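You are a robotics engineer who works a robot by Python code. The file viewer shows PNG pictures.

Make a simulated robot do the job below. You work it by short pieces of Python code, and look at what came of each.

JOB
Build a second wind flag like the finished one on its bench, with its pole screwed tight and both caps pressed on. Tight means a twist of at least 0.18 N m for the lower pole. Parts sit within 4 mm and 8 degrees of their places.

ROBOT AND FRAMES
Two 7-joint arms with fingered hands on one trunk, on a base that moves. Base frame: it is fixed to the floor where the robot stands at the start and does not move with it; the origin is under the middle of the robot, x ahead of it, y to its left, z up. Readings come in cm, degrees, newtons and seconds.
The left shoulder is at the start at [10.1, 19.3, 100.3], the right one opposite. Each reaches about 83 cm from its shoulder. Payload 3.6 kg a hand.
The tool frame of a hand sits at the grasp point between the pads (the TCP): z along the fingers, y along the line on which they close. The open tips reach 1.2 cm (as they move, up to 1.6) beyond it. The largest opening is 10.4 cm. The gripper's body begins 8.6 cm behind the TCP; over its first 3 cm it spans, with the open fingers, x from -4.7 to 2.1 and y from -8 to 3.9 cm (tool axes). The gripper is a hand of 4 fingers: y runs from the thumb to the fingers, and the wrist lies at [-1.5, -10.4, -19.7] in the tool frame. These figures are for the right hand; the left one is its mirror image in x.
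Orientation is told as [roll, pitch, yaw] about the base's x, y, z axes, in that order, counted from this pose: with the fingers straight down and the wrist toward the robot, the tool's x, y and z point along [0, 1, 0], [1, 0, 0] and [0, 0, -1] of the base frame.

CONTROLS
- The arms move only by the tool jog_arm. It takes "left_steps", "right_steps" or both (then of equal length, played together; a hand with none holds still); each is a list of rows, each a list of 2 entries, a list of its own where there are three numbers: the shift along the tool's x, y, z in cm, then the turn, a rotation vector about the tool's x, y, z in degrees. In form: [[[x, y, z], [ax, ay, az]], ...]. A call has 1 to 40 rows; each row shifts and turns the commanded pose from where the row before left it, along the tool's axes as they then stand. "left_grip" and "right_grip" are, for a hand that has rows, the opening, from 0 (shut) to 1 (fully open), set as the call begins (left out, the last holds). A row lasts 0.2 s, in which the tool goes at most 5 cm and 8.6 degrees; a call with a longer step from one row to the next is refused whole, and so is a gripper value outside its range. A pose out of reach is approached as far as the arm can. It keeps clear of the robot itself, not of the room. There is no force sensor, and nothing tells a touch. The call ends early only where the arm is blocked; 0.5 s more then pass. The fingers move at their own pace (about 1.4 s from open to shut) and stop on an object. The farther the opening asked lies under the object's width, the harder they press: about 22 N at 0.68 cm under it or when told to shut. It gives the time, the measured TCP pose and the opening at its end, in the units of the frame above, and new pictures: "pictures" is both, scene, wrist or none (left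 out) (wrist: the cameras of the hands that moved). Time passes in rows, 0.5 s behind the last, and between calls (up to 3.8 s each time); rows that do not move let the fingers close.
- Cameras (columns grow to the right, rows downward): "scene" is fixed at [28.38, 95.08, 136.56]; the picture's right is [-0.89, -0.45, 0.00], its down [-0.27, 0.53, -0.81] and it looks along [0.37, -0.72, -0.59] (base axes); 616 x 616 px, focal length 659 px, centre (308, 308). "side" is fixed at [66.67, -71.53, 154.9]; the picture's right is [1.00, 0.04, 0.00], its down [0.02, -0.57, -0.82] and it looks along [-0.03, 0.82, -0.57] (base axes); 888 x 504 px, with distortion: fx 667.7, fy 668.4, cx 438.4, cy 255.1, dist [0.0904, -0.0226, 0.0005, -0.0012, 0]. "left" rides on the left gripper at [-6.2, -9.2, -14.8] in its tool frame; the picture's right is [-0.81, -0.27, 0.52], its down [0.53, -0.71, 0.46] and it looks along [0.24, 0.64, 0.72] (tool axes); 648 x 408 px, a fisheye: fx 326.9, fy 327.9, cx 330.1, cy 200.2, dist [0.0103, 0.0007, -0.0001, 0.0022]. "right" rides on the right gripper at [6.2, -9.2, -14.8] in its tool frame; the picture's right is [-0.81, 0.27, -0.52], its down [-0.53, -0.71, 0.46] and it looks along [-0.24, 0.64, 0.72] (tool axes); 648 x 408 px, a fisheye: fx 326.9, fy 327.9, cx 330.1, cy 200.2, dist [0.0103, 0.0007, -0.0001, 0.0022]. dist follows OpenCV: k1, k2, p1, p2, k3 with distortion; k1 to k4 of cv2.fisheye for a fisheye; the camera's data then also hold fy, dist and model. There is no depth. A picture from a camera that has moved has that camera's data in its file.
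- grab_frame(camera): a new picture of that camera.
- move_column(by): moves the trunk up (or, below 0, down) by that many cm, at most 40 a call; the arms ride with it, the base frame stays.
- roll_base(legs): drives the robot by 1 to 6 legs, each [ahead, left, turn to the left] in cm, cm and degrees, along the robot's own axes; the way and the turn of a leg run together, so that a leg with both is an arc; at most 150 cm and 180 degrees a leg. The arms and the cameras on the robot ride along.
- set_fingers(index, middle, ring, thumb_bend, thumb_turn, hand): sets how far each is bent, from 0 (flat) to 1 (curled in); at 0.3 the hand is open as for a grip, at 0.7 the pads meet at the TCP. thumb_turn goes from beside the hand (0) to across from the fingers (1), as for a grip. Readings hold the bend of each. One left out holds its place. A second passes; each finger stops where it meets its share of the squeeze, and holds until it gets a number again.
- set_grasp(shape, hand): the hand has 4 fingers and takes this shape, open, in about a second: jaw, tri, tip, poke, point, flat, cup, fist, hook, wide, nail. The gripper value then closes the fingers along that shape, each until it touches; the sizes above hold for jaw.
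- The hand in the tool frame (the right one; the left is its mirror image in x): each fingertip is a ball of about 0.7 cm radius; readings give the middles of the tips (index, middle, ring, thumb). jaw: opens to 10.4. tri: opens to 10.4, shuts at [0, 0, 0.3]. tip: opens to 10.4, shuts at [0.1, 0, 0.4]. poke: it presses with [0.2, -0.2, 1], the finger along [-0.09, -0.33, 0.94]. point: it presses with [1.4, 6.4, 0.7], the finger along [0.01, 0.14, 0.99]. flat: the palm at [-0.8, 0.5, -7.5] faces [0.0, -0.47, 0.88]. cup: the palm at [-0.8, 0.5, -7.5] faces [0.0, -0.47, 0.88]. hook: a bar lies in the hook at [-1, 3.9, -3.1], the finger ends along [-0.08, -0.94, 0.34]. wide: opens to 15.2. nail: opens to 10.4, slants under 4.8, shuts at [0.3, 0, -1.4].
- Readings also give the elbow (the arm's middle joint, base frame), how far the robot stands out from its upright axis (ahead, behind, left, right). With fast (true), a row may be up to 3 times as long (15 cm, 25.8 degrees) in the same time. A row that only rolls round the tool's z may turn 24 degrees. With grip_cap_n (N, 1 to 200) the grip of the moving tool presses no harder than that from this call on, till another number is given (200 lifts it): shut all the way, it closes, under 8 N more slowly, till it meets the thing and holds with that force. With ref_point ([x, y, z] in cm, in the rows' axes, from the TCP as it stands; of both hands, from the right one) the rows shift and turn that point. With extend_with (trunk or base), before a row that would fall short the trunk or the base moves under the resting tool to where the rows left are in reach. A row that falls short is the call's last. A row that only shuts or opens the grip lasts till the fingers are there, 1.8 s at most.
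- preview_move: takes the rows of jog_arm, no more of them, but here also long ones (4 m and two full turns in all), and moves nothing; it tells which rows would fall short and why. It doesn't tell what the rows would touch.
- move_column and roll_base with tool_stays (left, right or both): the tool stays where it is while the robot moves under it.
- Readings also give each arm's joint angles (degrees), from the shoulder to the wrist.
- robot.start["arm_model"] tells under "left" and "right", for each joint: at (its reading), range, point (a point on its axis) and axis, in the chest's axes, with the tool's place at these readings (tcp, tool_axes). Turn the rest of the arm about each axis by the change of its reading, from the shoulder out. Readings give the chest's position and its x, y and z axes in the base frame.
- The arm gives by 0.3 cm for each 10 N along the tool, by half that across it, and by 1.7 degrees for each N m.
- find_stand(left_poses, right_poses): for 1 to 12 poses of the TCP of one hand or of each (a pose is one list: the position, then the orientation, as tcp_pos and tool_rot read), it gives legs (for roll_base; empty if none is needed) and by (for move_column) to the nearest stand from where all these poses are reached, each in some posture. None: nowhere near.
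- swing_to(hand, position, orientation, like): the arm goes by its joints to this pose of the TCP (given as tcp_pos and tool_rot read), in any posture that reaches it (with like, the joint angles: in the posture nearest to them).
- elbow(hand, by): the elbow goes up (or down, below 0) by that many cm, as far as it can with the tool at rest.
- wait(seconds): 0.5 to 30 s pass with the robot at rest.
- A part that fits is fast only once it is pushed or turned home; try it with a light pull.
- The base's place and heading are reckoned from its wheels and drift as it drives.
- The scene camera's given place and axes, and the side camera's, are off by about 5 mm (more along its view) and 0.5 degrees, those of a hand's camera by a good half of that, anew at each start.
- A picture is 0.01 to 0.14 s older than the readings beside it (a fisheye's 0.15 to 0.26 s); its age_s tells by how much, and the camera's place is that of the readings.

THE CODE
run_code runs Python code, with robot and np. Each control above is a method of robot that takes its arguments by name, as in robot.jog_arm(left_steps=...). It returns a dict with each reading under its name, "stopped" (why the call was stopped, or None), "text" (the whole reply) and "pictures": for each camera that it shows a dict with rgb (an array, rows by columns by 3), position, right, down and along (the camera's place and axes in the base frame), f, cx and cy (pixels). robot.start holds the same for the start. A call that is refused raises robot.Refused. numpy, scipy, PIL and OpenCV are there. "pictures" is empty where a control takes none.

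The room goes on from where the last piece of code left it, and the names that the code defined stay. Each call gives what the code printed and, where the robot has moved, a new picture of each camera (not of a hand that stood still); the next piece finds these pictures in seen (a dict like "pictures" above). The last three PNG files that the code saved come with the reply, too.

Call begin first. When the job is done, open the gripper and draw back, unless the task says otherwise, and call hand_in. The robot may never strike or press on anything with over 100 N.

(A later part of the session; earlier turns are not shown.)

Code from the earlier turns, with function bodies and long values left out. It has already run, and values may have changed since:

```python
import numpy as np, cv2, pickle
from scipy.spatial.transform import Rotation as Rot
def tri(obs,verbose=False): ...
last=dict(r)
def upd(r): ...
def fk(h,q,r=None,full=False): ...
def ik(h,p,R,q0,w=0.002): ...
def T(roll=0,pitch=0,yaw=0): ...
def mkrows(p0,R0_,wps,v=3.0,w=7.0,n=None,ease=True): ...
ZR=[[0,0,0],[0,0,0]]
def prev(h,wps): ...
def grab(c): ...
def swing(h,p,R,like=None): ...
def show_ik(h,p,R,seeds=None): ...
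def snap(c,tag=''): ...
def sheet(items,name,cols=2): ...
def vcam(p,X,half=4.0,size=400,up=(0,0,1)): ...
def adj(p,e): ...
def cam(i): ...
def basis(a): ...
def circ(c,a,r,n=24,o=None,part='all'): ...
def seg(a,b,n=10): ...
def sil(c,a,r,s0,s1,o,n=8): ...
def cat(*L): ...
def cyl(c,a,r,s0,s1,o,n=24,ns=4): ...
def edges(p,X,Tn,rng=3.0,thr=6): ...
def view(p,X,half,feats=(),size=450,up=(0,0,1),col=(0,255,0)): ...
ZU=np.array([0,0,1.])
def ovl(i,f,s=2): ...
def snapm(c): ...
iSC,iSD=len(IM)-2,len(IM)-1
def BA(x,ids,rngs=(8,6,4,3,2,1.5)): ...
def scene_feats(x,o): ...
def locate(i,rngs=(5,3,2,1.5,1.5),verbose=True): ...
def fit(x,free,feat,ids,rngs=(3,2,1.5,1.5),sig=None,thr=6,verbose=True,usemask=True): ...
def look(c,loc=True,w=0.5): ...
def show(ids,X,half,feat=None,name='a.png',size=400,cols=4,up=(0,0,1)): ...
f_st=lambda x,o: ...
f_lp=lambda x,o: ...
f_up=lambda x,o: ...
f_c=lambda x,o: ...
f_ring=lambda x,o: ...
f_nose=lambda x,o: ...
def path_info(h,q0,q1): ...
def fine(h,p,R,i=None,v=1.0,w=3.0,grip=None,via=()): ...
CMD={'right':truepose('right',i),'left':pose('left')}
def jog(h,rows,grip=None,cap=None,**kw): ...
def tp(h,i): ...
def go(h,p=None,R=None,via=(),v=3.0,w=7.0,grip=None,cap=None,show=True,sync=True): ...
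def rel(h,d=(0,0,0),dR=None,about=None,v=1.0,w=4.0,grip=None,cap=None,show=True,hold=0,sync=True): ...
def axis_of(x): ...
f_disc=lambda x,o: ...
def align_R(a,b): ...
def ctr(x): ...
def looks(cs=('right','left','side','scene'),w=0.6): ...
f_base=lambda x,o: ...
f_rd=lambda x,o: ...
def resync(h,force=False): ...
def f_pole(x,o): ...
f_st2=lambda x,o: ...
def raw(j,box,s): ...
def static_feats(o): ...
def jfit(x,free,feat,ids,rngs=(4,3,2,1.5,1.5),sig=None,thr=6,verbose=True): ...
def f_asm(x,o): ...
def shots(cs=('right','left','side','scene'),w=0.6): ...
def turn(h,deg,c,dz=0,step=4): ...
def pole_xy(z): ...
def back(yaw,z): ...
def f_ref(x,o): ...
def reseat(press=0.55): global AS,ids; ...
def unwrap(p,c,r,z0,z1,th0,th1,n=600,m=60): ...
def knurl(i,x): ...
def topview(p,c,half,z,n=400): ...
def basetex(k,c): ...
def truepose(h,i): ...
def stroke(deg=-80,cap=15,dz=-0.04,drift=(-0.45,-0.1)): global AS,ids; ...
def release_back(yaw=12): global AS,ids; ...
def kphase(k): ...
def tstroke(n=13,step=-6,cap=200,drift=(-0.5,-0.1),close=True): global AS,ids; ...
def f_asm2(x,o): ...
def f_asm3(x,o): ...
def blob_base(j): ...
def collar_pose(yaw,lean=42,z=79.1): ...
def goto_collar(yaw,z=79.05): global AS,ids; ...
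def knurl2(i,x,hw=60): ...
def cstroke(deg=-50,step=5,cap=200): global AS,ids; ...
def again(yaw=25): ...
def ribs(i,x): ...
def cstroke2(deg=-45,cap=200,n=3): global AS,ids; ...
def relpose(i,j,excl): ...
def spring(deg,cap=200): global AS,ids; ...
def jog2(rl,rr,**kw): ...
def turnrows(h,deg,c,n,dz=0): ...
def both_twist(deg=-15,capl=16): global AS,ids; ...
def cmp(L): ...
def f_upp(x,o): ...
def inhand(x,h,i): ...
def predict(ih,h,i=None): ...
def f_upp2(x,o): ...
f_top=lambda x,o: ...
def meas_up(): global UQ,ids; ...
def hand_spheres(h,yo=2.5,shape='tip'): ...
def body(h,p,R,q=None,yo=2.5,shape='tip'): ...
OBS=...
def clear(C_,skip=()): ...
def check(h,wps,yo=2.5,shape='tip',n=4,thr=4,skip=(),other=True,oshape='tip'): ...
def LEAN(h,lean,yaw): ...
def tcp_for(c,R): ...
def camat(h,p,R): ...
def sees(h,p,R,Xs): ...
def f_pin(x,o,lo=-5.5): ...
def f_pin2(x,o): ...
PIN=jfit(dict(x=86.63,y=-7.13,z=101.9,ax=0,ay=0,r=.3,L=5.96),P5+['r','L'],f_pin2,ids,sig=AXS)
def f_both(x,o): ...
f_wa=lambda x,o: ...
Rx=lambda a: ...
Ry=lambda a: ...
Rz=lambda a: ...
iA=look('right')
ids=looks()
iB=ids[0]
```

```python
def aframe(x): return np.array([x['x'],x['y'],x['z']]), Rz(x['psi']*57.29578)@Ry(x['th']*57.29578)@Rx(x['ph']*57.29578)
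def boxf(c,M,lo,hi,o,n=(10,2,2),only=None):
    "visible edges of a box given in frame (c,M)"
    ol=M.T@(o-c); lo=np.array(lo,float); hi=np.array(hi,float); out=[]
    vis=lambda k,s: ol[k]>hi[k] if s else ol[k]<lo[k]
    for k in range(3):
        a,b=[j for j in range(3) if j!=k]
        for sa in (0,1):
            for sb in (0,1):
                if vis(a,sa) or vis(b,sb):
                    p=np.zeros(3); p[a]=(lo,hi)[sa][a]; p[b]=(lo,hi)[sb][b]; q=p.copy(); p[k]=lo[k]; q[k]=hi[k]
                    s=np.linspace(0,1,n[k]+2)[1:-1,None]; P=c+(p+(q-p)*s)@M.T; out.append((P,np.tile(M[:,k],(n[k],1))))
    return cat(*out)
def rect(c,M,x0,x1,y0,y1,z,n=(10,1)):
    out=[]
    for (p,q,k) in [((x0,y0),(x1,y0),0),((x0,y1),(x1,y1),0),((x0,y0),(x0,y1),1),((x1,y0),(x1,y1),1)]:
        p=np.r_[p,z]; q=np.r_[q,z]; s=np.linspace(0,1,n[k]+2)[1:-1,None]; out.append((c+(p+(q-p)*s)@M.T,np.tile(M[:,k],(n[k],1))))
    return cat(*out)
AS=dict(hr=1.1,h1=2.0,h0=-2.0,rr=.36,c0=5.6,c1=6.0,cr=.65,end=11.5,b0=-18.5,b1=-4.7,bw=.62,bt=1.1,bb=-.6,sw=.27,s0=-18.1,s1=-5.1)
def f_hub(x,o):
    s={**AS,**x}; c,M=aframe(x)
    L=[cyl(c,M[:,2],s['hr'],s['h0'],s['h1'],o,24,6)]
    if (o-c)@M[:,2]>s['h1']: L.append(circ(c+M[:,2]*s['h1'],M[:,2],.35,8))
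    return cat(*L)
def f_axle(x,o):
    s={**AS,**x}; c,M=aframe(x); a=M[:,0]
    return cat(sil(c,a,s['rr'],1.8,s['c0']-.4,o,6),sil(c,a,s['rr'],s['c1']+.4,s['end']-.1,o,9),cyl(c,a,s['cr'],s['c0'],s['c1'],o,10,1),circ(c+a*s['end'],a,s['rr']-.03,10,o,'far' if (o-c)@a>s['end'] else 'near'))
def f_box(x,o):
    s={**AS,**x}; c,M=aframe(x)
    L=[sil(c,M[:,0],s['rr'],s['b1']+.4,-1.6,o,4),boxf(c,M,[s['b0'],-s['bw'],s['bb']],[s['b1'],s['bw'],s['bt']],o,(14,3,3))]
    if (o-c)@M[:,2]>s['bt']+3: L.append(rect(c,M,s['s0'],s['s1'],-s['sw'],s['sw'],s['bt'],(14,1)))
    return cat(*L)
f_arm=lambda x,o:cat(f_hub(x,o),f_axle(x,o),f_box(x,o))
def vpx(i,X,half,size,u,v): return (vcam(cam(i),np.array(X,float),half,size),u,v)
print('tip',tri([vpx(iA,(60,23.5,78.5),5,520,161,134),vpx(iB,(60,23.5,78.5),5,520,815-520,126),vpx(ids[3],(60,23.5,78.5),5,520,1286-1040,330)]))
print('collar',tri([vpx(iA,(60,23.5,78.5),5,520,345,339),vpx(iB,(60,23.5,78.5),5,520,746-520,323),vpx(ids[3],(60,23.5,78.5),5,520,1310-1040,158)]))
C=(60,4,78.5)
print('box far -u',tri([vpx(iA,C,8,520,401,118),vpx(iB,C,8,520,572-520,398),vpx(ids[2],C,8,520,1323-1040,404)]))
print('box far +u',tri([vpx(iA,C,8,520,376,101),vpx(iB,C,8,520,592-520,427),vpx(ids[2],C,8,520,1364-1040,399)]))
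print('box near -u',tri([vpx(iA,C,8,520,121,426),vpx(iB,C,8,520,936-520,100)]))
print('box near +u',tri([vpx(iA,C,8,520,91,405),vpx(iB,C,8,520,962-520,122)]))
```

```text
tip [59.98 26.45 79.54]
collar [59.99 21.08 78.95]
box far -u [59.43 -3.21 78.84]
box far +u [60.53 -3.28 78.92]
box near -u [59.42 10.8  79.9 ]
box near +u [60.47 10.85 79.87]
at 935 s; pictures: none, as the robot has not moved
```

```python
x0=dict(x=60.0,y=15.75,z=78.55,psi=np.pi/2,th=-0.08,ph=0.,end=10.8,c0=5.15,c1=5.6,cr=.65,rr=.36,b0=-18.9,b1=-4.8,bw=.57,bt=1.7,bb=-.5,sw=.27,s0=-18.5,s1=-5.2,h0=-2.,h1=2.,hr=1.1)
PA=['x','y','z','psi','th','ph']; ASG={'psi':.05,'th':.05,'ph':.05}
idA=[iA,iB,ids[2],ids[3],iSC,iSD]
xa=fit(x0,PA+['end','c0','c1','b0','b1','bt','bb','h0','h1'],f_arm,idA,rngs=(5,4,3,2),sig=ASG)
xa=jfit(xa,PA+['end','c0','c1','cr','rr','b0','b1','bw','bt','bb','sw','s0','s1','h0','h1','hr'],f_arm,idA,rngs=(2,1.5,1.5,1),sig={**ASG,'sw':.05,'bw':.05})
F=lambda o:f_arm(xa,o)
show([iA,iB,ids[3]],np.array([60,20,78.5]),7,F,name='a.png',size=560,cols=3)
show([iA,iB,iSD],np.array([60,4,78.5]),8,F,name='c.png',size=560,cols=3)
```

```text
{'x': 59.972, 'y': 15.78, 'z': 78.533, 'psi': 1.572, 'th': -0.077, 'ph': 0.008, 'end': 10.808, 'c0': 5.164, 'c1': 5.462, 'b0': -19.015, 'b1': -4.804, 'bt': 1.601, 'bb': -0.426, 'h0': -1.914, 'h1': 2.001} sd [0.003, 0.006, 0.017, 0.0, 0.002, 0.003, 0.021, 0.021, 0.019, 0.016, 0.014, 0.033, 0.041, 0.025, 0.02] med 0.25 n 801 / 1092
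{'x': 59.973, 'y': 15.798, 'z': 78.535, 'psi': 1.571, 'th': -0.077, 'ph': 0.007, 'end': 10.736, 'c0': 5.16, 'c1': 5.467, 'cr': 0.686, 'rr': 0.39, 'b0': -19.046, 'b1': -4.806, 'bw': 0.561, 'bt': 1.588, 'bb': -0.454, 'sw': 0.253, 's0': -18.513, 's1': -5.374, 'h0': -1.909, 'h1': 1.999, 'hr': 1.108} sd 0.04 med 0.14 n 2252 / 2554
at 935 s; pictures: a.png, c.png
```

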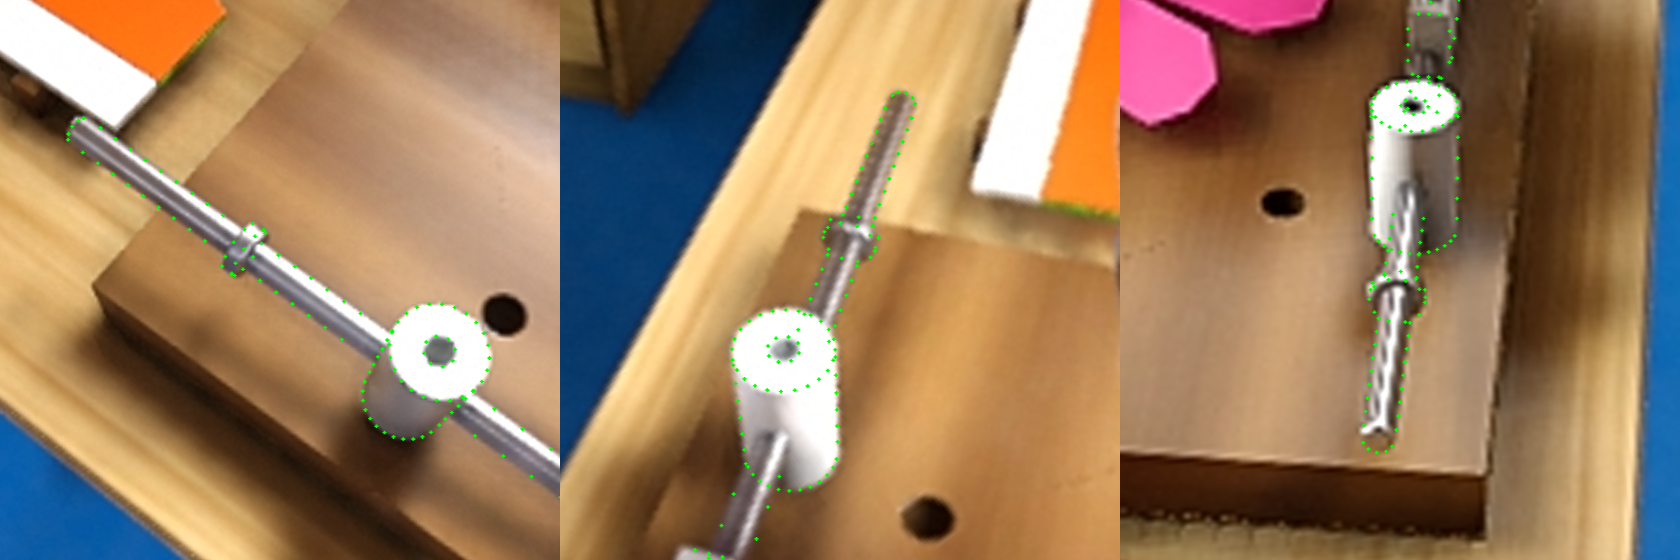

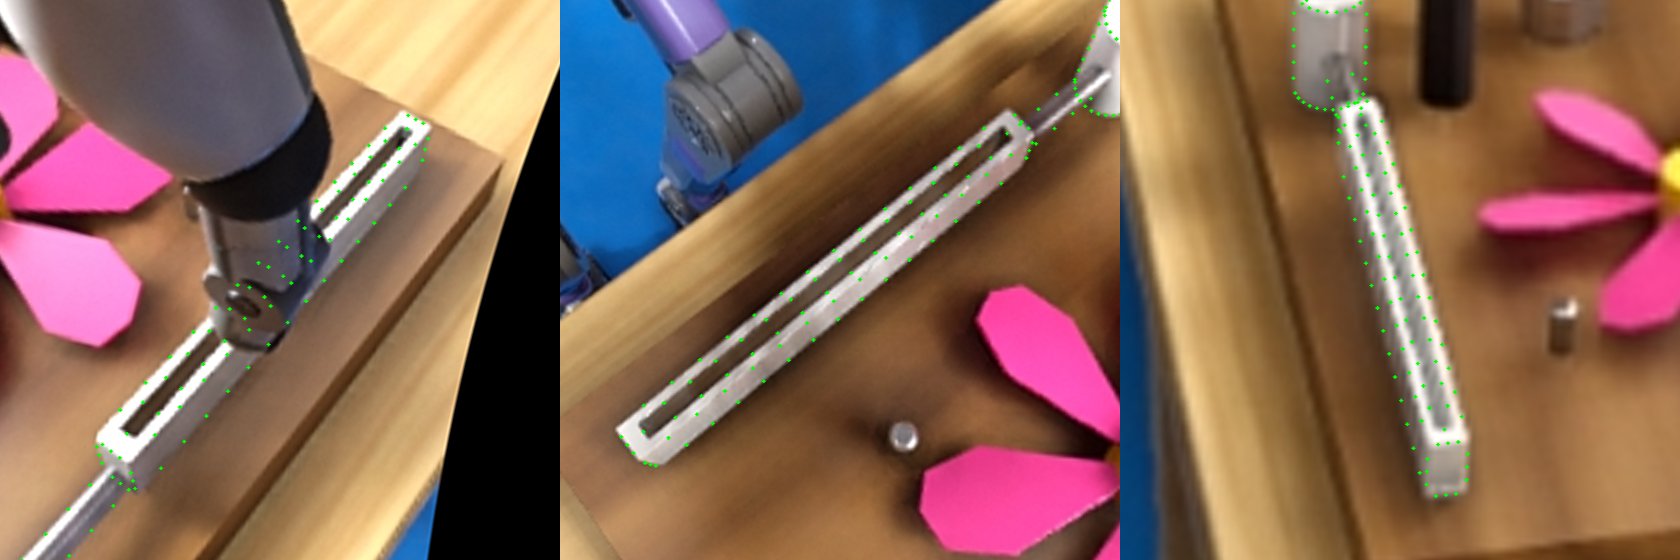

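```python
AS.update({k:float(xa[k]) for k in AS}); AS.update(h0=-1.97,h1=2.0)
xa={k:xa[k] for k in PA}; XA0=dict(xa)
cA,MA=aframe(xa)
RG=Rx(4.4)@T(yaw=90); print(RG[:,2],MA[:,2])
upd(robot.set_grasp(shape='tri',hand='right')); jog('right',[ZR],grip=0.36,cap=12)
print(last['right_fingertips'])
gp=cA+MA[:,2]*1.45   # where tip centres should be
pG=gp-RG@np.array([0,0.15,.3])
check('right',[(pG+MA[:,2]*4,RG),(pG,RG)],yo=2.6,shape='tri',skip=('arm',))
for yw in (-75,-90): show_ik('right',(86.6,-7.2,106),T(yaw=yw),[[156,7,-126,61,98,-91,102]])
go('right',pG+MA[:,2]*1.8,RG,via=[(pG+MA[:,2]*5,RG)],v=1.5)
ids=looks(('right','side','scene')); p,R=tp('right',ids[0]); ft=np.array(last['right_fingertips']); print(ft); W=p+ft@R.T; print((W-cA)@MA)
show(ids,cA+[0,0,2.5],4,[W],name='a.png',size=500,cols=3)
```

```text
[ 0.    0.08 -1.  ] [ 0.01 -0.08  1.  ]
[[0.84, 2.6, 0.39], [-0.92, 2.53, 0.42], [-2.5, -0.69, -5.61], [0.02, -2.69, 0.33]]
[60.01 15.21 84.26] q [ 132.   22. -114.  116.   86.  -27.    5.] err 0.04 {}
[59.98 15.51 80.27] q [ 127.   21. -116.  114.   78.  -25.    7.] err 0.00 {'board': (2.6, 5)}
right [ 153.    2. -125.   48.   99. -102.  108.] err 0.00 elb [ 57.9  -12.79 124.3 ]
right [ 146.   -7. -126.   25.   99. -111.  108.] err 0.00 elb [ 58.85  -7.83 120.51]
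right p [59.8  15.49 81.88] rpy [ 0.  -4.2 90. ] w 3.67 q [ 137.9   16.6 -123.9  115.1   83.3  -16.4   10.7] elb [ 59.8  -21.08 115.93]
loc 943 right [-0.07  0.09  0.08  0.04 -0.09  0.35] n 55 / 66
right true [59.96 15.43 81.79] [ 0.29 -4.32 89.81] true-cmd [-0.04  0.06 -0.27] [-0.07  0.29 -0.17]
[[ 0.84  2.6   0.39]
 [-0.91  2.55  0.43]
 [-2.5  -0.69 -5.61]
 [ 0.02 -2.69  0.33]]
[[ 2.49  0.87  2.88]
 [ 2.43 -0.88  2.84]
 [-0.81 -2.44  8.89]
 [-2.81  0.07  2.95]]
at 941 s; pictures: scene, right, side, a.png
```

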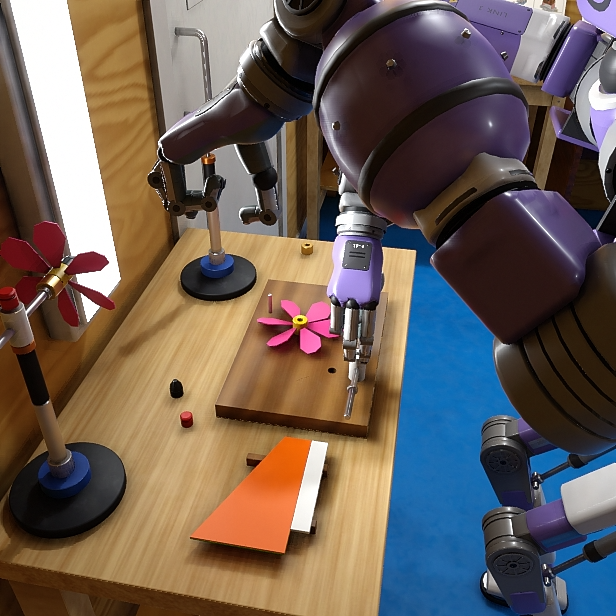

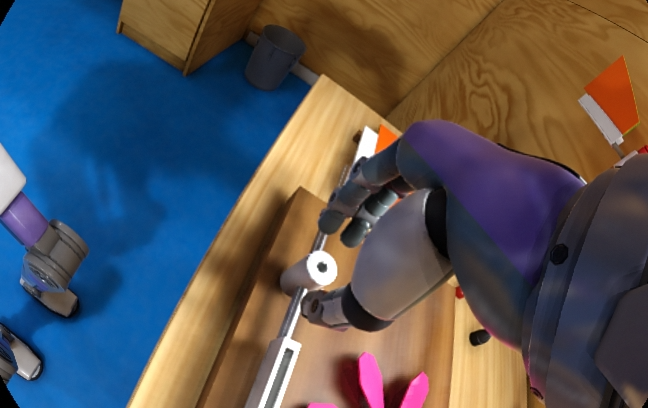

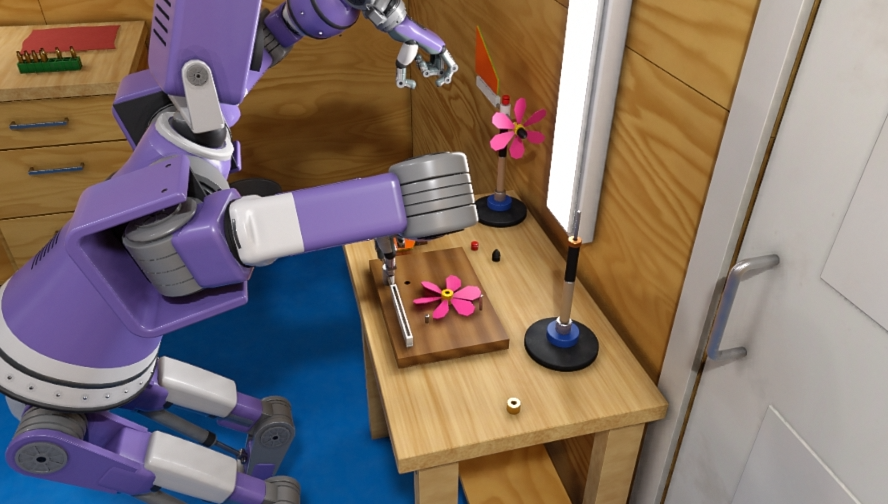

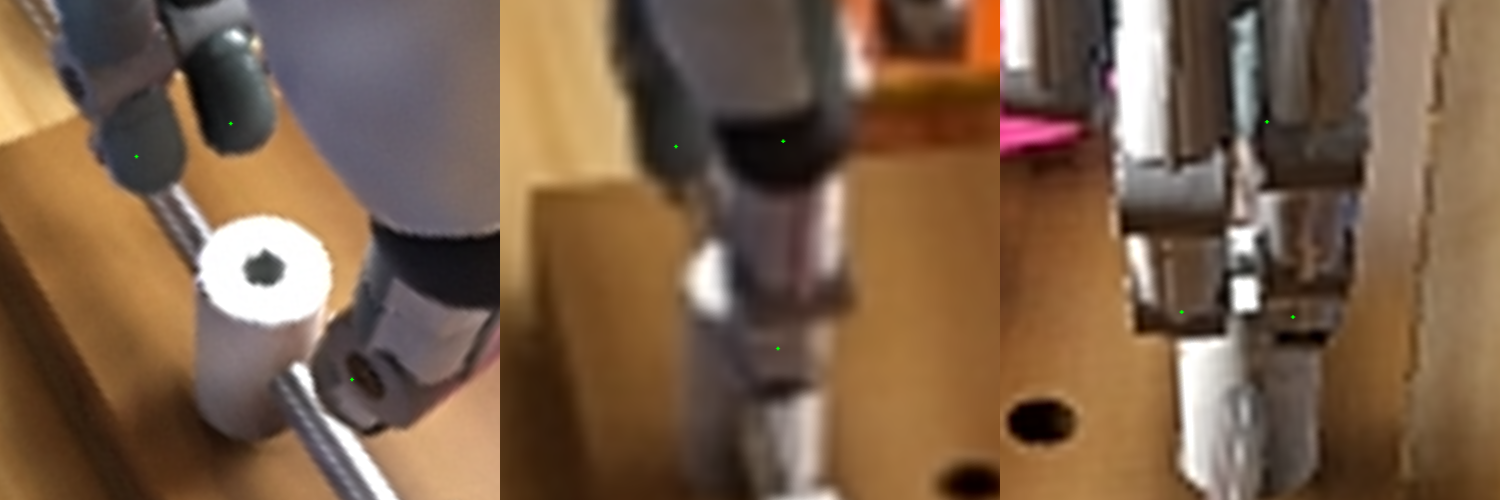

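```python
rel('right',-MA[:,2]*1.45+np.array([0.02,0,0]),v=0.3,show=False)
i0=look('right'); p,R=tp('right',i0); ft=np.array(last['right_fingertips']); print(((p+ft@R.T)-cA)@MA)
jog('right',[ZR],grip=0.0,cap=12); jog('right',[ZR]*5); print(last['right_gripper_width'],last['right_fingertips'])
ids=looks(('right','side','scene'))
xa=jfit(xa,PA,f_arm,ids,sig=ASG)
rel('right',(0,0,1.5),v=0.3)
ids2=looks(('right','side','scene'));print(last['right_gripper_width'],last['right_fingertips'])
xb=jfit(dict(xa,z=xa['z']+1.45),PA,f_arm,ids2,rngs=(6,4,3,2,1.5),sig=ASG)
show(ids2,ctr(xb)+[0,-2,0],9,lambda o:f_arm(xb,o),name='a.png',size=540,cols=3)
```

```text
loc 946 right [-0.07  0.08  0.1   0.05 -0.1   0.37] n 49 / 60
right true [59.93 15.63 80.48] [ 0.26 -4.34 89.84] true-cmd [-0.07  0.14 -0.14] [-0.06  0.26 -0.14]
[[ 2.58  0.89  1.56]
 [ 2.53 -0.86  1.52]
 [-0.71 -2.43  7.57]
 [-2.71  0.08  1.62]]
1.17 [[0.92, 1.07, 0.52], [-1.0, 1.39, 0.44], [-2.52, -0.49, -6.43], [-0.01, -1.47, 0.27]]
loc 947 right [-0.06  0.08  0.1   0.06 -0.12  0.36] n 46 / 60
{'x': 60.108, 'y': 15.721, 'z': 78.551, 'psi': 1.565, 'th': -0.081, 'ph': -0.011} sd 0.019 med 0.23 n 935 / 1190
right p [59.86 15.58 82.04] rpy [ 0.  -4.3 90. ] w 1.16 q [ 138.    16.1 -124.2  114.9   82.9  -16.    11.4] elb [ 59.97 -20.62 116.44]
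loc 950 right [-0.1   0.09 -0.01  0.02 -0.17  0.36] n 53 / 65
1.16 [[0.89, 0.98, 0.41], [-1.0, 1.39, 0.44], [-2.52, -0.49, -6.43], [-0.01, -1.47, 0.27]]
{'x': 60.132, 'y': 15.742, 'z': 79.987, 'psi': 1.56, 'th': -0.119, 'ph': 0.018} sd 0.018 med 0.16 n 987 / 1210
at 948 s; pictures: scene, right, side, a.png
```

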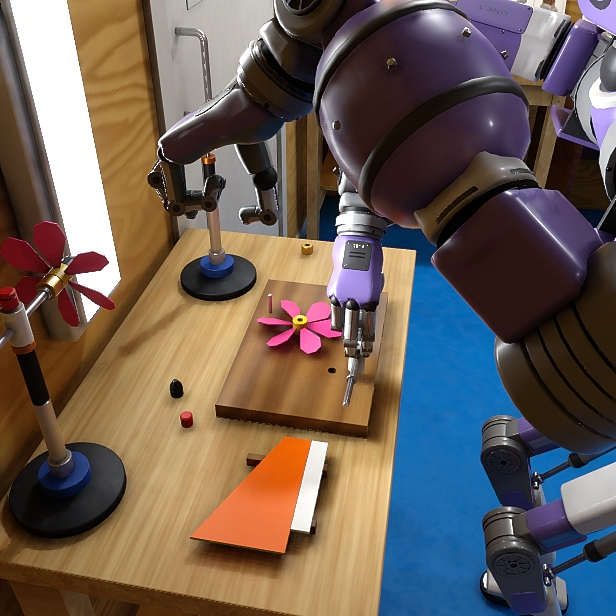

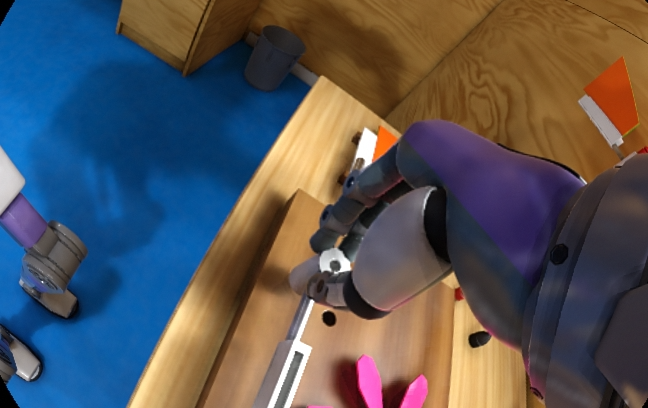

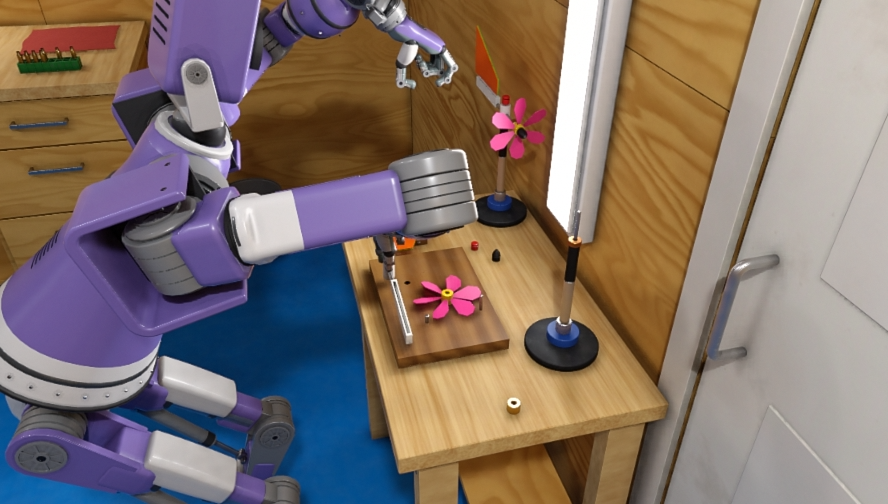

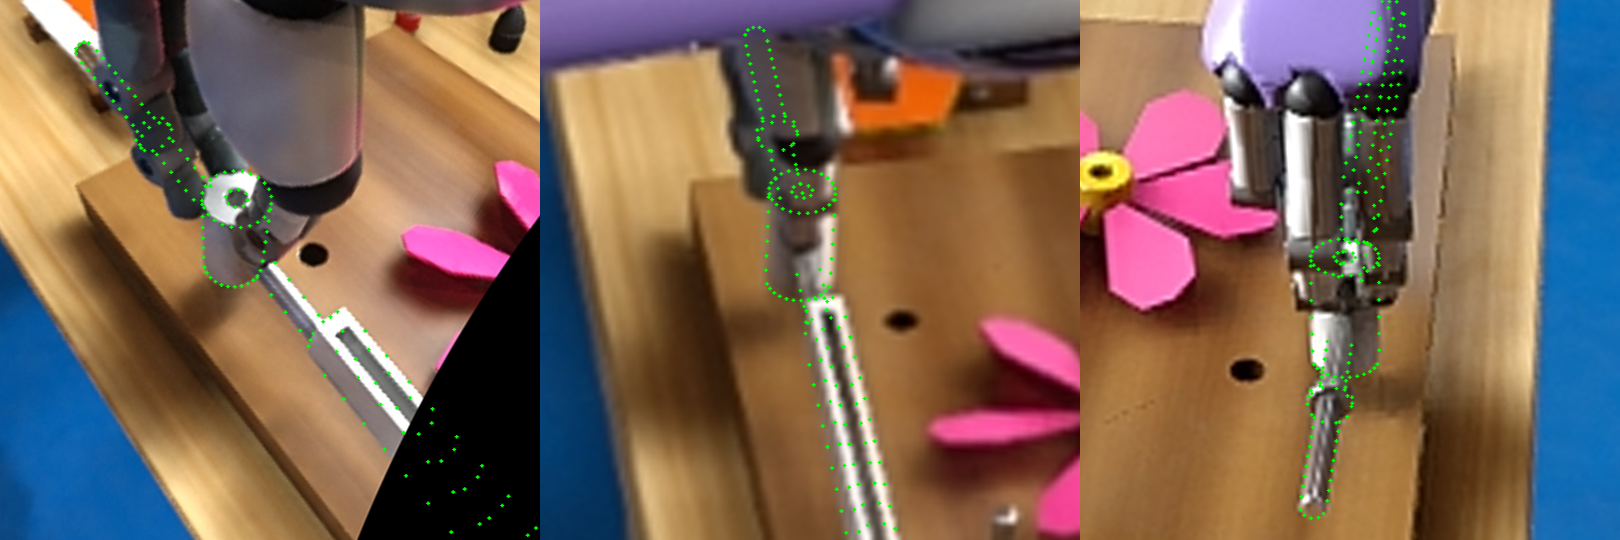

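```python
def a_inhand(x,h,i):
    p,R=truepose(h,i); c,M=aframe(x); return R.T@(c-p),R.T@M
def a_pred(ih,h,i=None):
    p,R=truepose(h,i) if i is not None else CMD[h]; c=p+R@ih[0]; e=Rot.from_matrix(R@ih[1]).as_euler('ZYX'); return dict(x=c[0],y=c[1],z=c[2],psi=e[0],th=e[1],ph=e[2])
IHA=a_inhand(xb,'right',ids2[0]); print(IHA)
cB,MB=aframe(xb)
rel('right',(0,0,0.5),align_R(MB[:,2],[0,0,1]),about=cB,w=1.5)
upd(robot.wait(seconds=8))
ids=looks(('right','side','scene'));print(last['right_gripper_width'],last['right_fingertips'])
xb=jfit(a_pred(IHA,'right',ids[0]),PA,f_arm,ids,rngs=(6,4,3,2,1.5),sig=ASG)
IHA=a_inhand(xb,'right',ids[0]); print(IHA)
show(ids,ctr(xb)+[0,-2,0],9,lambda o:f_arm(xb,o),name='a.png',size=540,cols=3)
check('right',[((64,14,90),T(yaw=90)),((72,8,97),T(yaw=30)),((78,0,108),T(yaw=-20)),((86.6,-7.2,107),T(yaw=-40))],yo=2,shape='tri')
```

```text
(array([-0.44,  0.04,  2.05]), array([[-0.01,  1.  , -0.01],
       [ 1.  ,  0.01, -0.04],
       [-0.04, -0.01, -1.  ]]))
right p [59.79 15.88 82.58] rpy [-1.   2.7 90. ] w 1.16 q [ 139.8   12.5 -120.9  113.4   87.8  -25.1   10.6] elb [ 60.02 -18.67 117.2 ]
loc 953 right [-0.03  0.07  0.05  0.13 -0.07  0.36] n 55 / 62
1.19 [[0.89, 0.98, 0.41], [-1.0, 1.39, 0.44], [-2.51, -0.42, -6.61], [0.02, -1.52, 0.33]]
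{'x': 60.102, 'y': 15.723, 'z': 80.504, 'psi': 1.555, 'th': 0.002, 'ph': 0.011} sd 0.02 med 0.16 n 972 / 1200
(array([-0.38,  0.03,  2.04]), array([[-0.01,  1.  , -0.02],
       [ 1.  ,  0.01, -0.05],
       [-0.05, -0.02, -1.  ]]))
[64. 14. 90.] q [ 139.   22. -109.  109.  109.  -37.  -12.] err 0.01 {'arm': (2.8, 0)}
[72.  8. 97.] q [ 158.   24. -117.  113.   81.  -48.   67.] err 0.02 {}
[ 78.   0. 108.] q [ 167.   20. -115.   95.   93.  -79.   89.] err 0.00 {}
[ 86.6  -7.2 107. ] q [ 159.   16. -120.   72.   92.  -84.   88.] err 0.00 {'pole': (3.2, 0)}
at 958 s; pictures: scene, right, side, a.png
```

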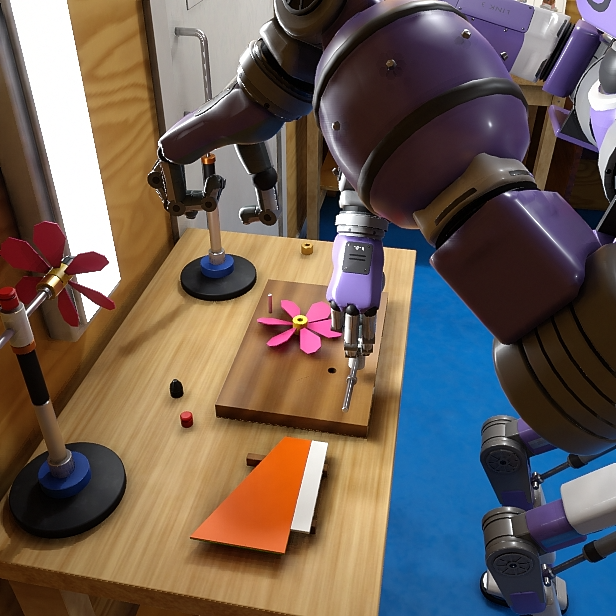

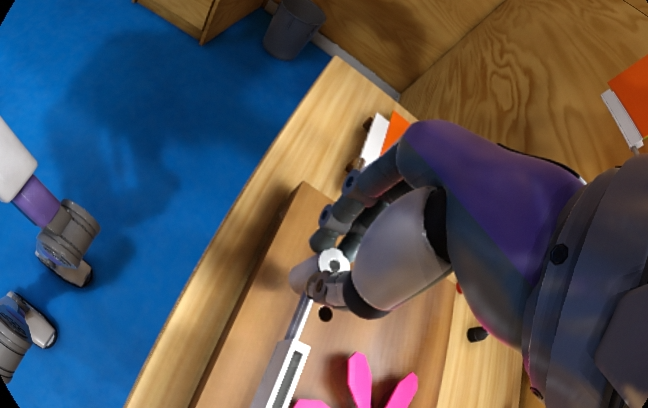

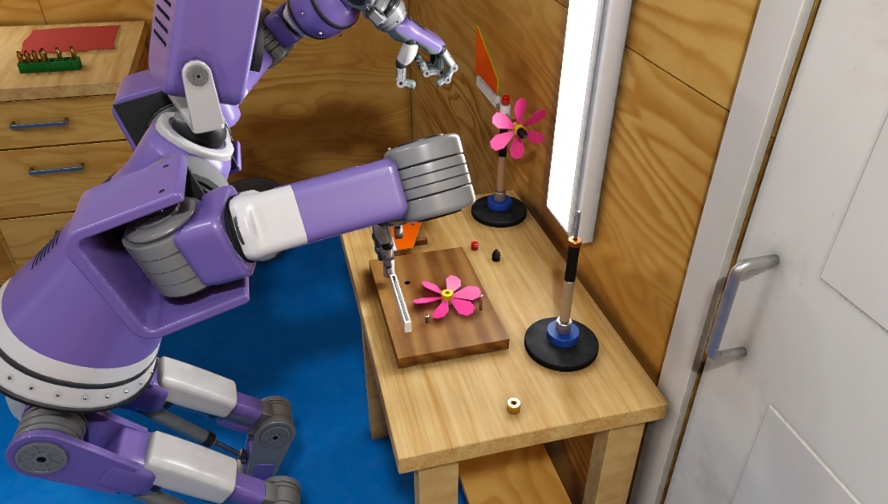

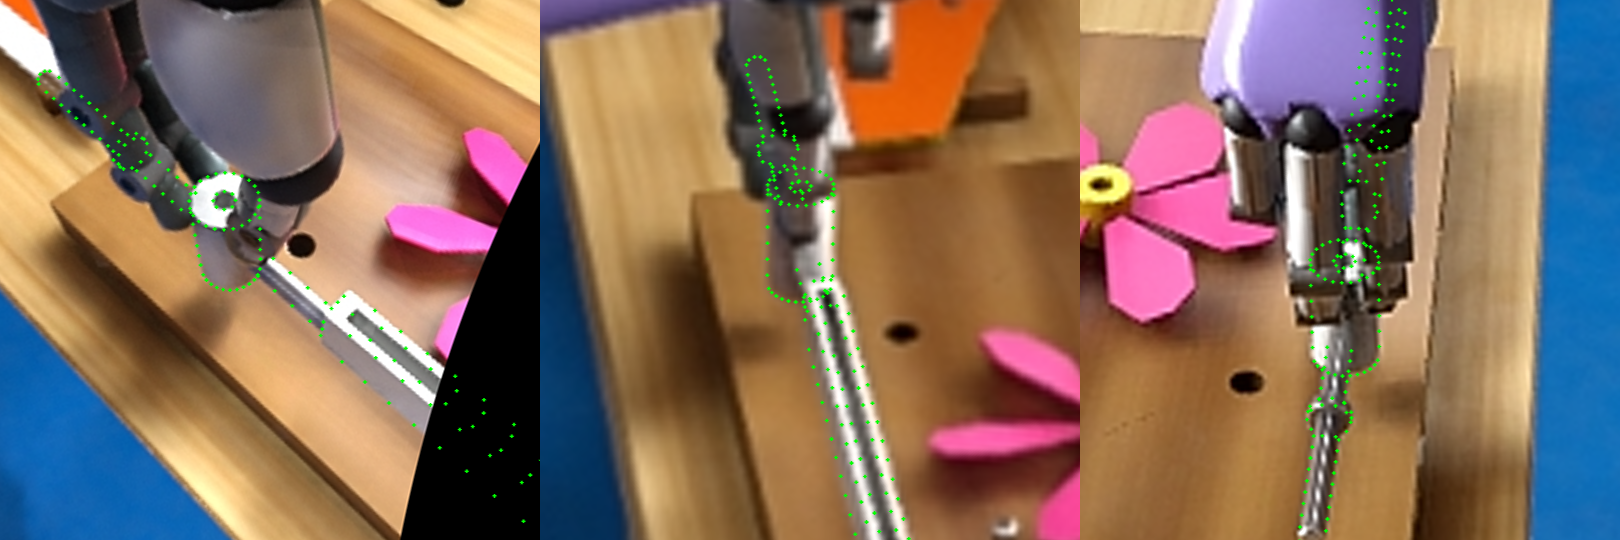

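```python
RA=CMD['right'][1].copy(); YA=lambda yw:Rz(yw-90)@RA
OBS.pop('arm')
go('right',(63,14,88),YA(85),v=1.2,w=4)
go('right',(72,6,95),YA(25),v=1.5,w=4)
go('right',(79,-2,107),YA(-25),v=1.5,w=4)
ids=looks();print(last['right_gripper_width'],last['right_fingertips'])
xb=jfit(a_pred(IHA,'right',ids[0]),PA,f_arm,ids,rngs=(6,4,3,2,1.5),sig=ASG)
IHA=a_inhand(xb,'right',ids[0]); print(IHA); tp('right',ids[0])
show(ids,ctr(xb),9,lambda o:f_arm(xb,o),name='a.png',size=420,cols=4)
```

```text
right p [62.79 14.21 88.02] rpy [-1.   2.6 85. ] w 1.19 q [ 143.7   18.6 -115.6  112.8   98.5  -31.6    4.2] elb [ 58.81 -21.84 119.33]
right p [71.79  6.14 94.91] rpy [-1.4  2.7 25. ] w 1.29 q [ 151.6   26.  -112.5  114.4   76.3  -56.9   69.8] elb [ 56.42 -25.49 123.04]
right p [ 78.85  -1.77 107.13] rpy [ -1.2   2.2 -25. ] w 1.18 q [ 154.7   23.2 -101.6   92.1   84.2  -92.3   89.7] elb [ 55.27 -23.78 125.17]
loc 956 right [ 0.02 -0.03  0.03 -0.    0.04  0.16] n 152 / 170
loc 957 left [ 0.06  0.11  0.28 -0.04  0.11  0.13] n 238 / 254
1.18 [[0.87, 1.01, 0.47], [-0.82, 1.38, 0.37], [-2.51, -0.42, -6.61], [0.02, -1.52, 0.33]]
{'x': 78.765, 'y': -2.383, 'z': 105.002, 'psi': -0.437, 'th': -0.009, 'ph': -0.031} sd 0.017 med 0.2 n 1288 / 1533
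(array([-0.42,  0.15,  2.05]), array([[ 0.  ,  1.  ,  0.01],
       [ 1.  , -0.  , -0.04],
       [-0.04,  0.01, -1.  ]]))
right true [ 78.89  -1.93 107.05] [ -1.13   2.02 -25.17] true-cmd [-0.11  0.07  0.05] [-0.34 -0.3  -0.18]
at 967 s; pictures: scene, right, side, a.png
```

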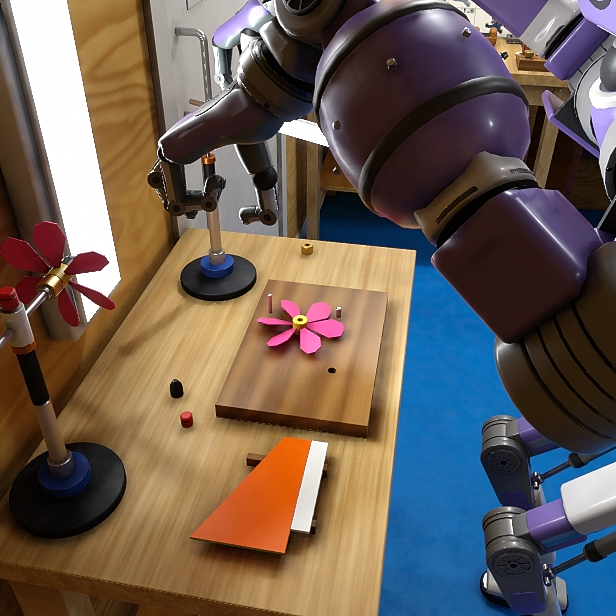

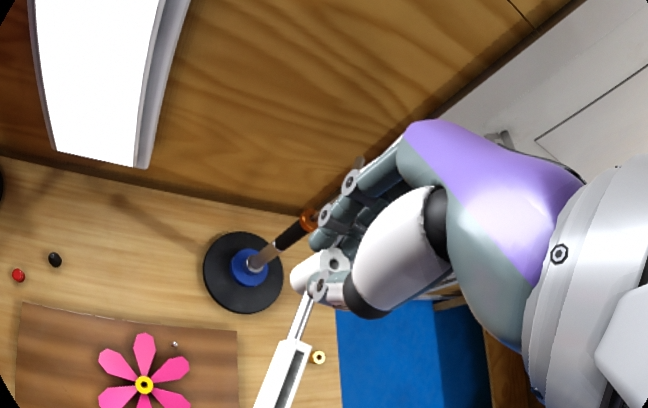

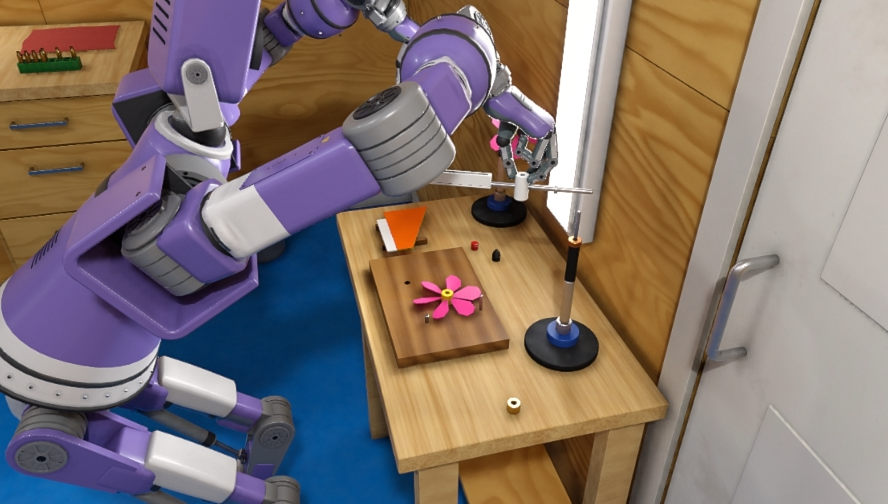

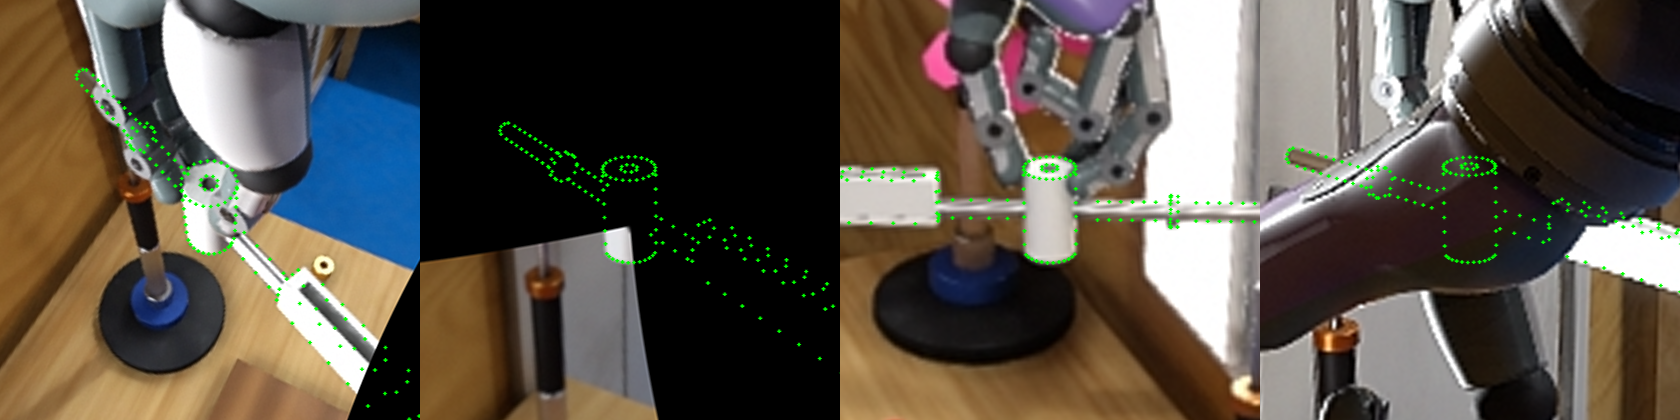

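```python
print(cam(ids[3])['position'],cam(ids[2])['position'])
PT=[(86.6,-7.2,102),(86.6,-7.2,96),(86.6,-7.2,106),(86.6,-7.2,78)]
for p,R in [((86,4,87),T(roll=-42)),((86,4,87),T(roll=-50,yaw=-10)),((86,4,87),T(roll=-60,yaw=-10)),((87,2,88),T(roll=-55,yaw=-20))]:
    sees('left',p,R,PT); show_ik('left',p,R,[last['left_joint angles']])
check('left',[((76,24,92),T(roll=-20)),((86,4,87),T(roll=-50,yaw=-10))],yo=3,oshape='tri')
```

```text
[ 54.71  83.37 137.47] [ 43.15 -88.03 155.37]
cam [ 77.1   9.1 102.3] [(589, 36, 'ok', 18.9), (541, 130, 'ok', 19.9), (618, -33, 'OUT', 19.2), (428, 295, 'ok', 30.8)]
left [ 97.  33. -69.  89.  57. -43.  70.] err 0.00 elb [55.3  38.93 98.9 ]
cam [ 78.4  12.6 101.4] [(566, 53, 'ok', 21.4), (517, 133, 'ok', 22.1), (596, -2, 'OUT', 21.9), (399, 288, 'ok', 31.7)]
left [ 95.  33. -66.  79.  86. -37.  39.] err 0.00 elb [55.1  38.67 98.13]
cam [ 78.9  15.  100. ] [(566, 92, 'ok', 23.6), (512, 159, 'ok', 23.8), (600, 46, 'ok', 24.2), (377, 300, 'ok', 32.2)]
left [ 88.  31. -58.  76.  98. -36.  28.] err 0.00 elb [53.88 38.08 95.25]
cam [ 81.5  12.9 101.8] [(541, 72, 'ok', 20.8), (487, 150, 'ok', 21.6), (576, 17, 'ok', 21.2), (364, 299, 'ok', 31.6)]
left [ 94.  22. -55.  62. 102. -49.  14.] err 0.00 elb [56.79 33.79 96.93]
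[76. 24. 92.] q [112.  67. -78. 117.  69. -57.  61.] err 0.00 {'refprop': (3.4, 2)}
[86.  4. 87.] q [ 98.  34. -72.  79.  90. -33.  39.] err 0.02 {'refprop': (2.5, 16), 'lamp': (3.0, 16)}
at 967 s; pictures: none, as the robot has not moved
```

```python
cB,MB=aframe(xb)
PIN.update(x=86.60,y=-7.22)
tgt=np.array([PIN['x'],PIN['y'],102.0+1.5+1.97])
rel('right',tgt-cB,Rz(-5)@align_R(MB[:,2],[0,0,1]),about=cB,v=1.2)
RL=T(roll=-55,yaw=-20)
check('left',[((70,24,97),T(roll=-25,yaw=-5)),((78,8,88),T(roll=-50,yaw=-15)),((86,2,88),RL)],yo=3,oshape='tri')
```

```text
right p [ 86.67  -6.71 107.39] rpy [  0.8   2.8 -29.8] w 1.17 q [ 150.9   21.7 -103.2   72.1   82.1  -88.    77.7] elb [ 56.78 -23.11 123.56]
[70. 24. 97.] q [117.  77. -75. 126.  83. -57.  55.] err 0.00 {}
[78.  8. 88.] q [ 99.  49. -76.  99.  94. -31.  40.] err 0.02 {}
[86.  2. 88.] q [ 98.  27. -67.  66. 111. -42.  14.] err 0.01 {'refprop': (0.1, 22), 'lamp': (1.5, 17)}
at 969 s; pictures: scene, right, side
```

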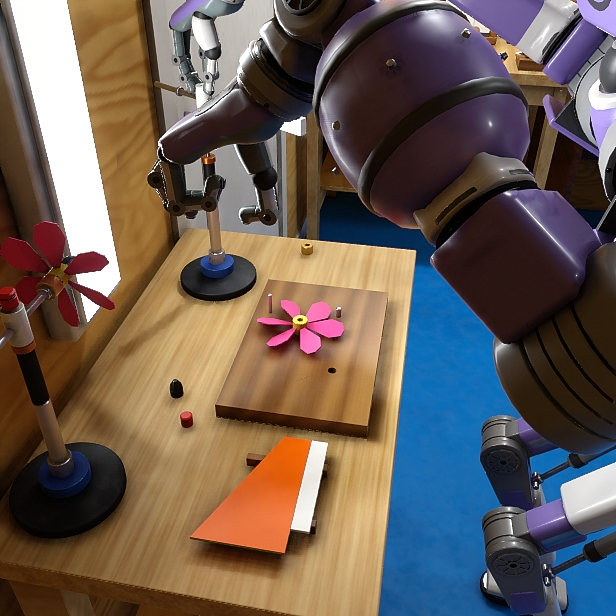

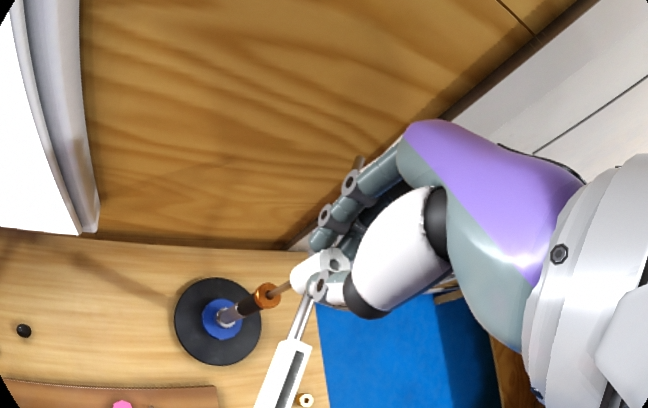

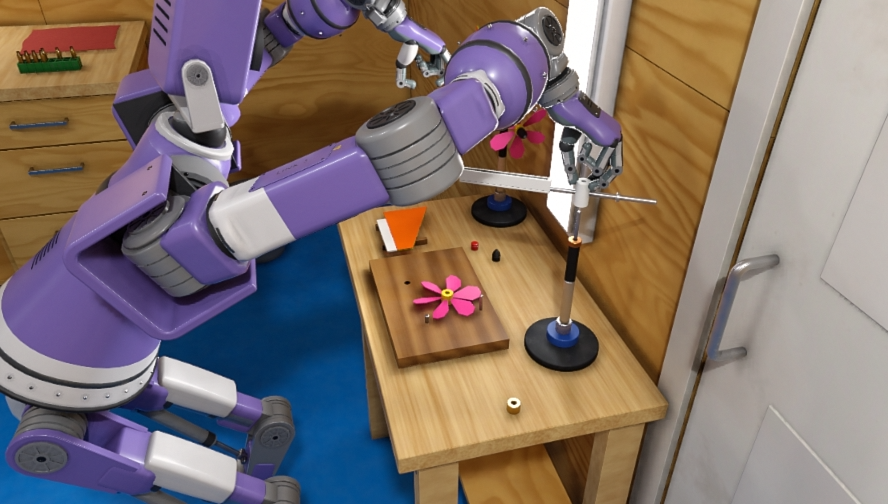

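```python
RL=T(roll=-50,yaw=-8)
check('left',[((70,24,97),T(roll=-25,yaw=-5)),((78,9,88),RL),((82.5,3,88),RL)],yo=3,oshape='tri',thr=6)
sees('left',(82.5,3,88),RL,PT)
```

```text
[70. 24. 97.] q [117.  77. -75. 126.  83. -57.  55.] err 0.00 {}
[78.  9. 88.] q [100.  52. -79. 105.  78. -27.  60.] err 0.01 {}
[82.5  3.  88. ] q [103.  39. -80.  92.  76. -29.  62.] err 0.00 {}
cam [ 74.6  11.3 102.4] [(514, 38, 'ok', 22.0), (471, 116, 'ok', 23.0), (541, -15, 'OUT', 22.3), (372, 270, 'ok', 32.9)]
at 969 s; pictures: none, as the robot has not moved
```

```python
go('left',(82.5,3,88.5),RL,via=[((70,24,97),T(roll=-25,yaw=-5)),((78,9,88.5),RL)],v=2.5)
f_wa0=lambda x,o:cyl([x['x']+.02,x['y']+.06,96.73],ZU,1.09,-.79,0,o,24,2)
def f_ap(x,o):
    P_=dict(PIN,x=x['px'],y=x['py'],ax=x.get('pax',PIN['ax']),ay=x.get('pay',PIN['ay']))
    a=axis_of(P_); b=ctr(P_); top=min(-.3,x['z']+AS['h0']-101.93-1.0)
    L=[f_arm(x,o),sil(b,a,.875,-12.5,-6.6,o,8)]
    if top>-4.2: L.append(sil(b,a,.3,-4.6,top,o,8))
    return cat(*L)
def meas_arm(ids,ih):
    x=jfit(dict(a_pred(ih,'right',ids[0]),px=PIN['x'],py=PIN['y']),PA+['px','py'],f_ap,ids,rngs=(4,3,2,1.5,1.5),sig={**ASG,'px':.06,'py':.06})
    c,M=aframe(x); print('bottom',c+M[:,2]*AS['h0'],'axis',M[:,2].round(4).tolist()); tp('right',ids[0]); print(last['right_gripper_width'])
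    return x
ids=looks(); xb=meas_arm(ids,IHA); IHA=a_inhand(xb,'right',ids[0])
show(ids,np.array([86.6,-7.2,103.5]),4,lambda o:f_ap(xb,o),name='a.png',size=420,cols=4)
```

```text
left p [82.52  3.58 88.31] rpy [-49.6  -0.4  -7.7] w 3.73 q [102.3  39.5 -79.1  93.2  75.  -29.6  61.8] elb [ 54.43  41.77 101.34]
  !! off command left [ 0.02  0.58 -0.19] [ 0.34 -0.45  0.3 ]
loc 960 right [-0.    0.    0.13  0.1   0.13  0.13] n 99 / 118
loc 961 left [ 0.15  0.12  0.1  -0.14  0.17 -0.12] n 82 / 87
{'x': 86.536, 'y': -7.289, 'z': 105.44, 'psi': -0.542, 'th': 0.018, 'ph': 0.024, 'px': 86.59, 'py': -7.195} sd 0.021 med 0.25 n 1137 / 1510
bottom [ 86.53  -7.23 103.47] axis [0.0029, -0.0295, 0.9996]
right true [ 86.71  -6.94 107.44] [  0.84   2.59 -29.95] true-cmd [-0.14 -0.02 -0.04] [-0.15 -0.31 -0.05]
1.25
at 974 s; pictures: scene, left, side, a.png
```

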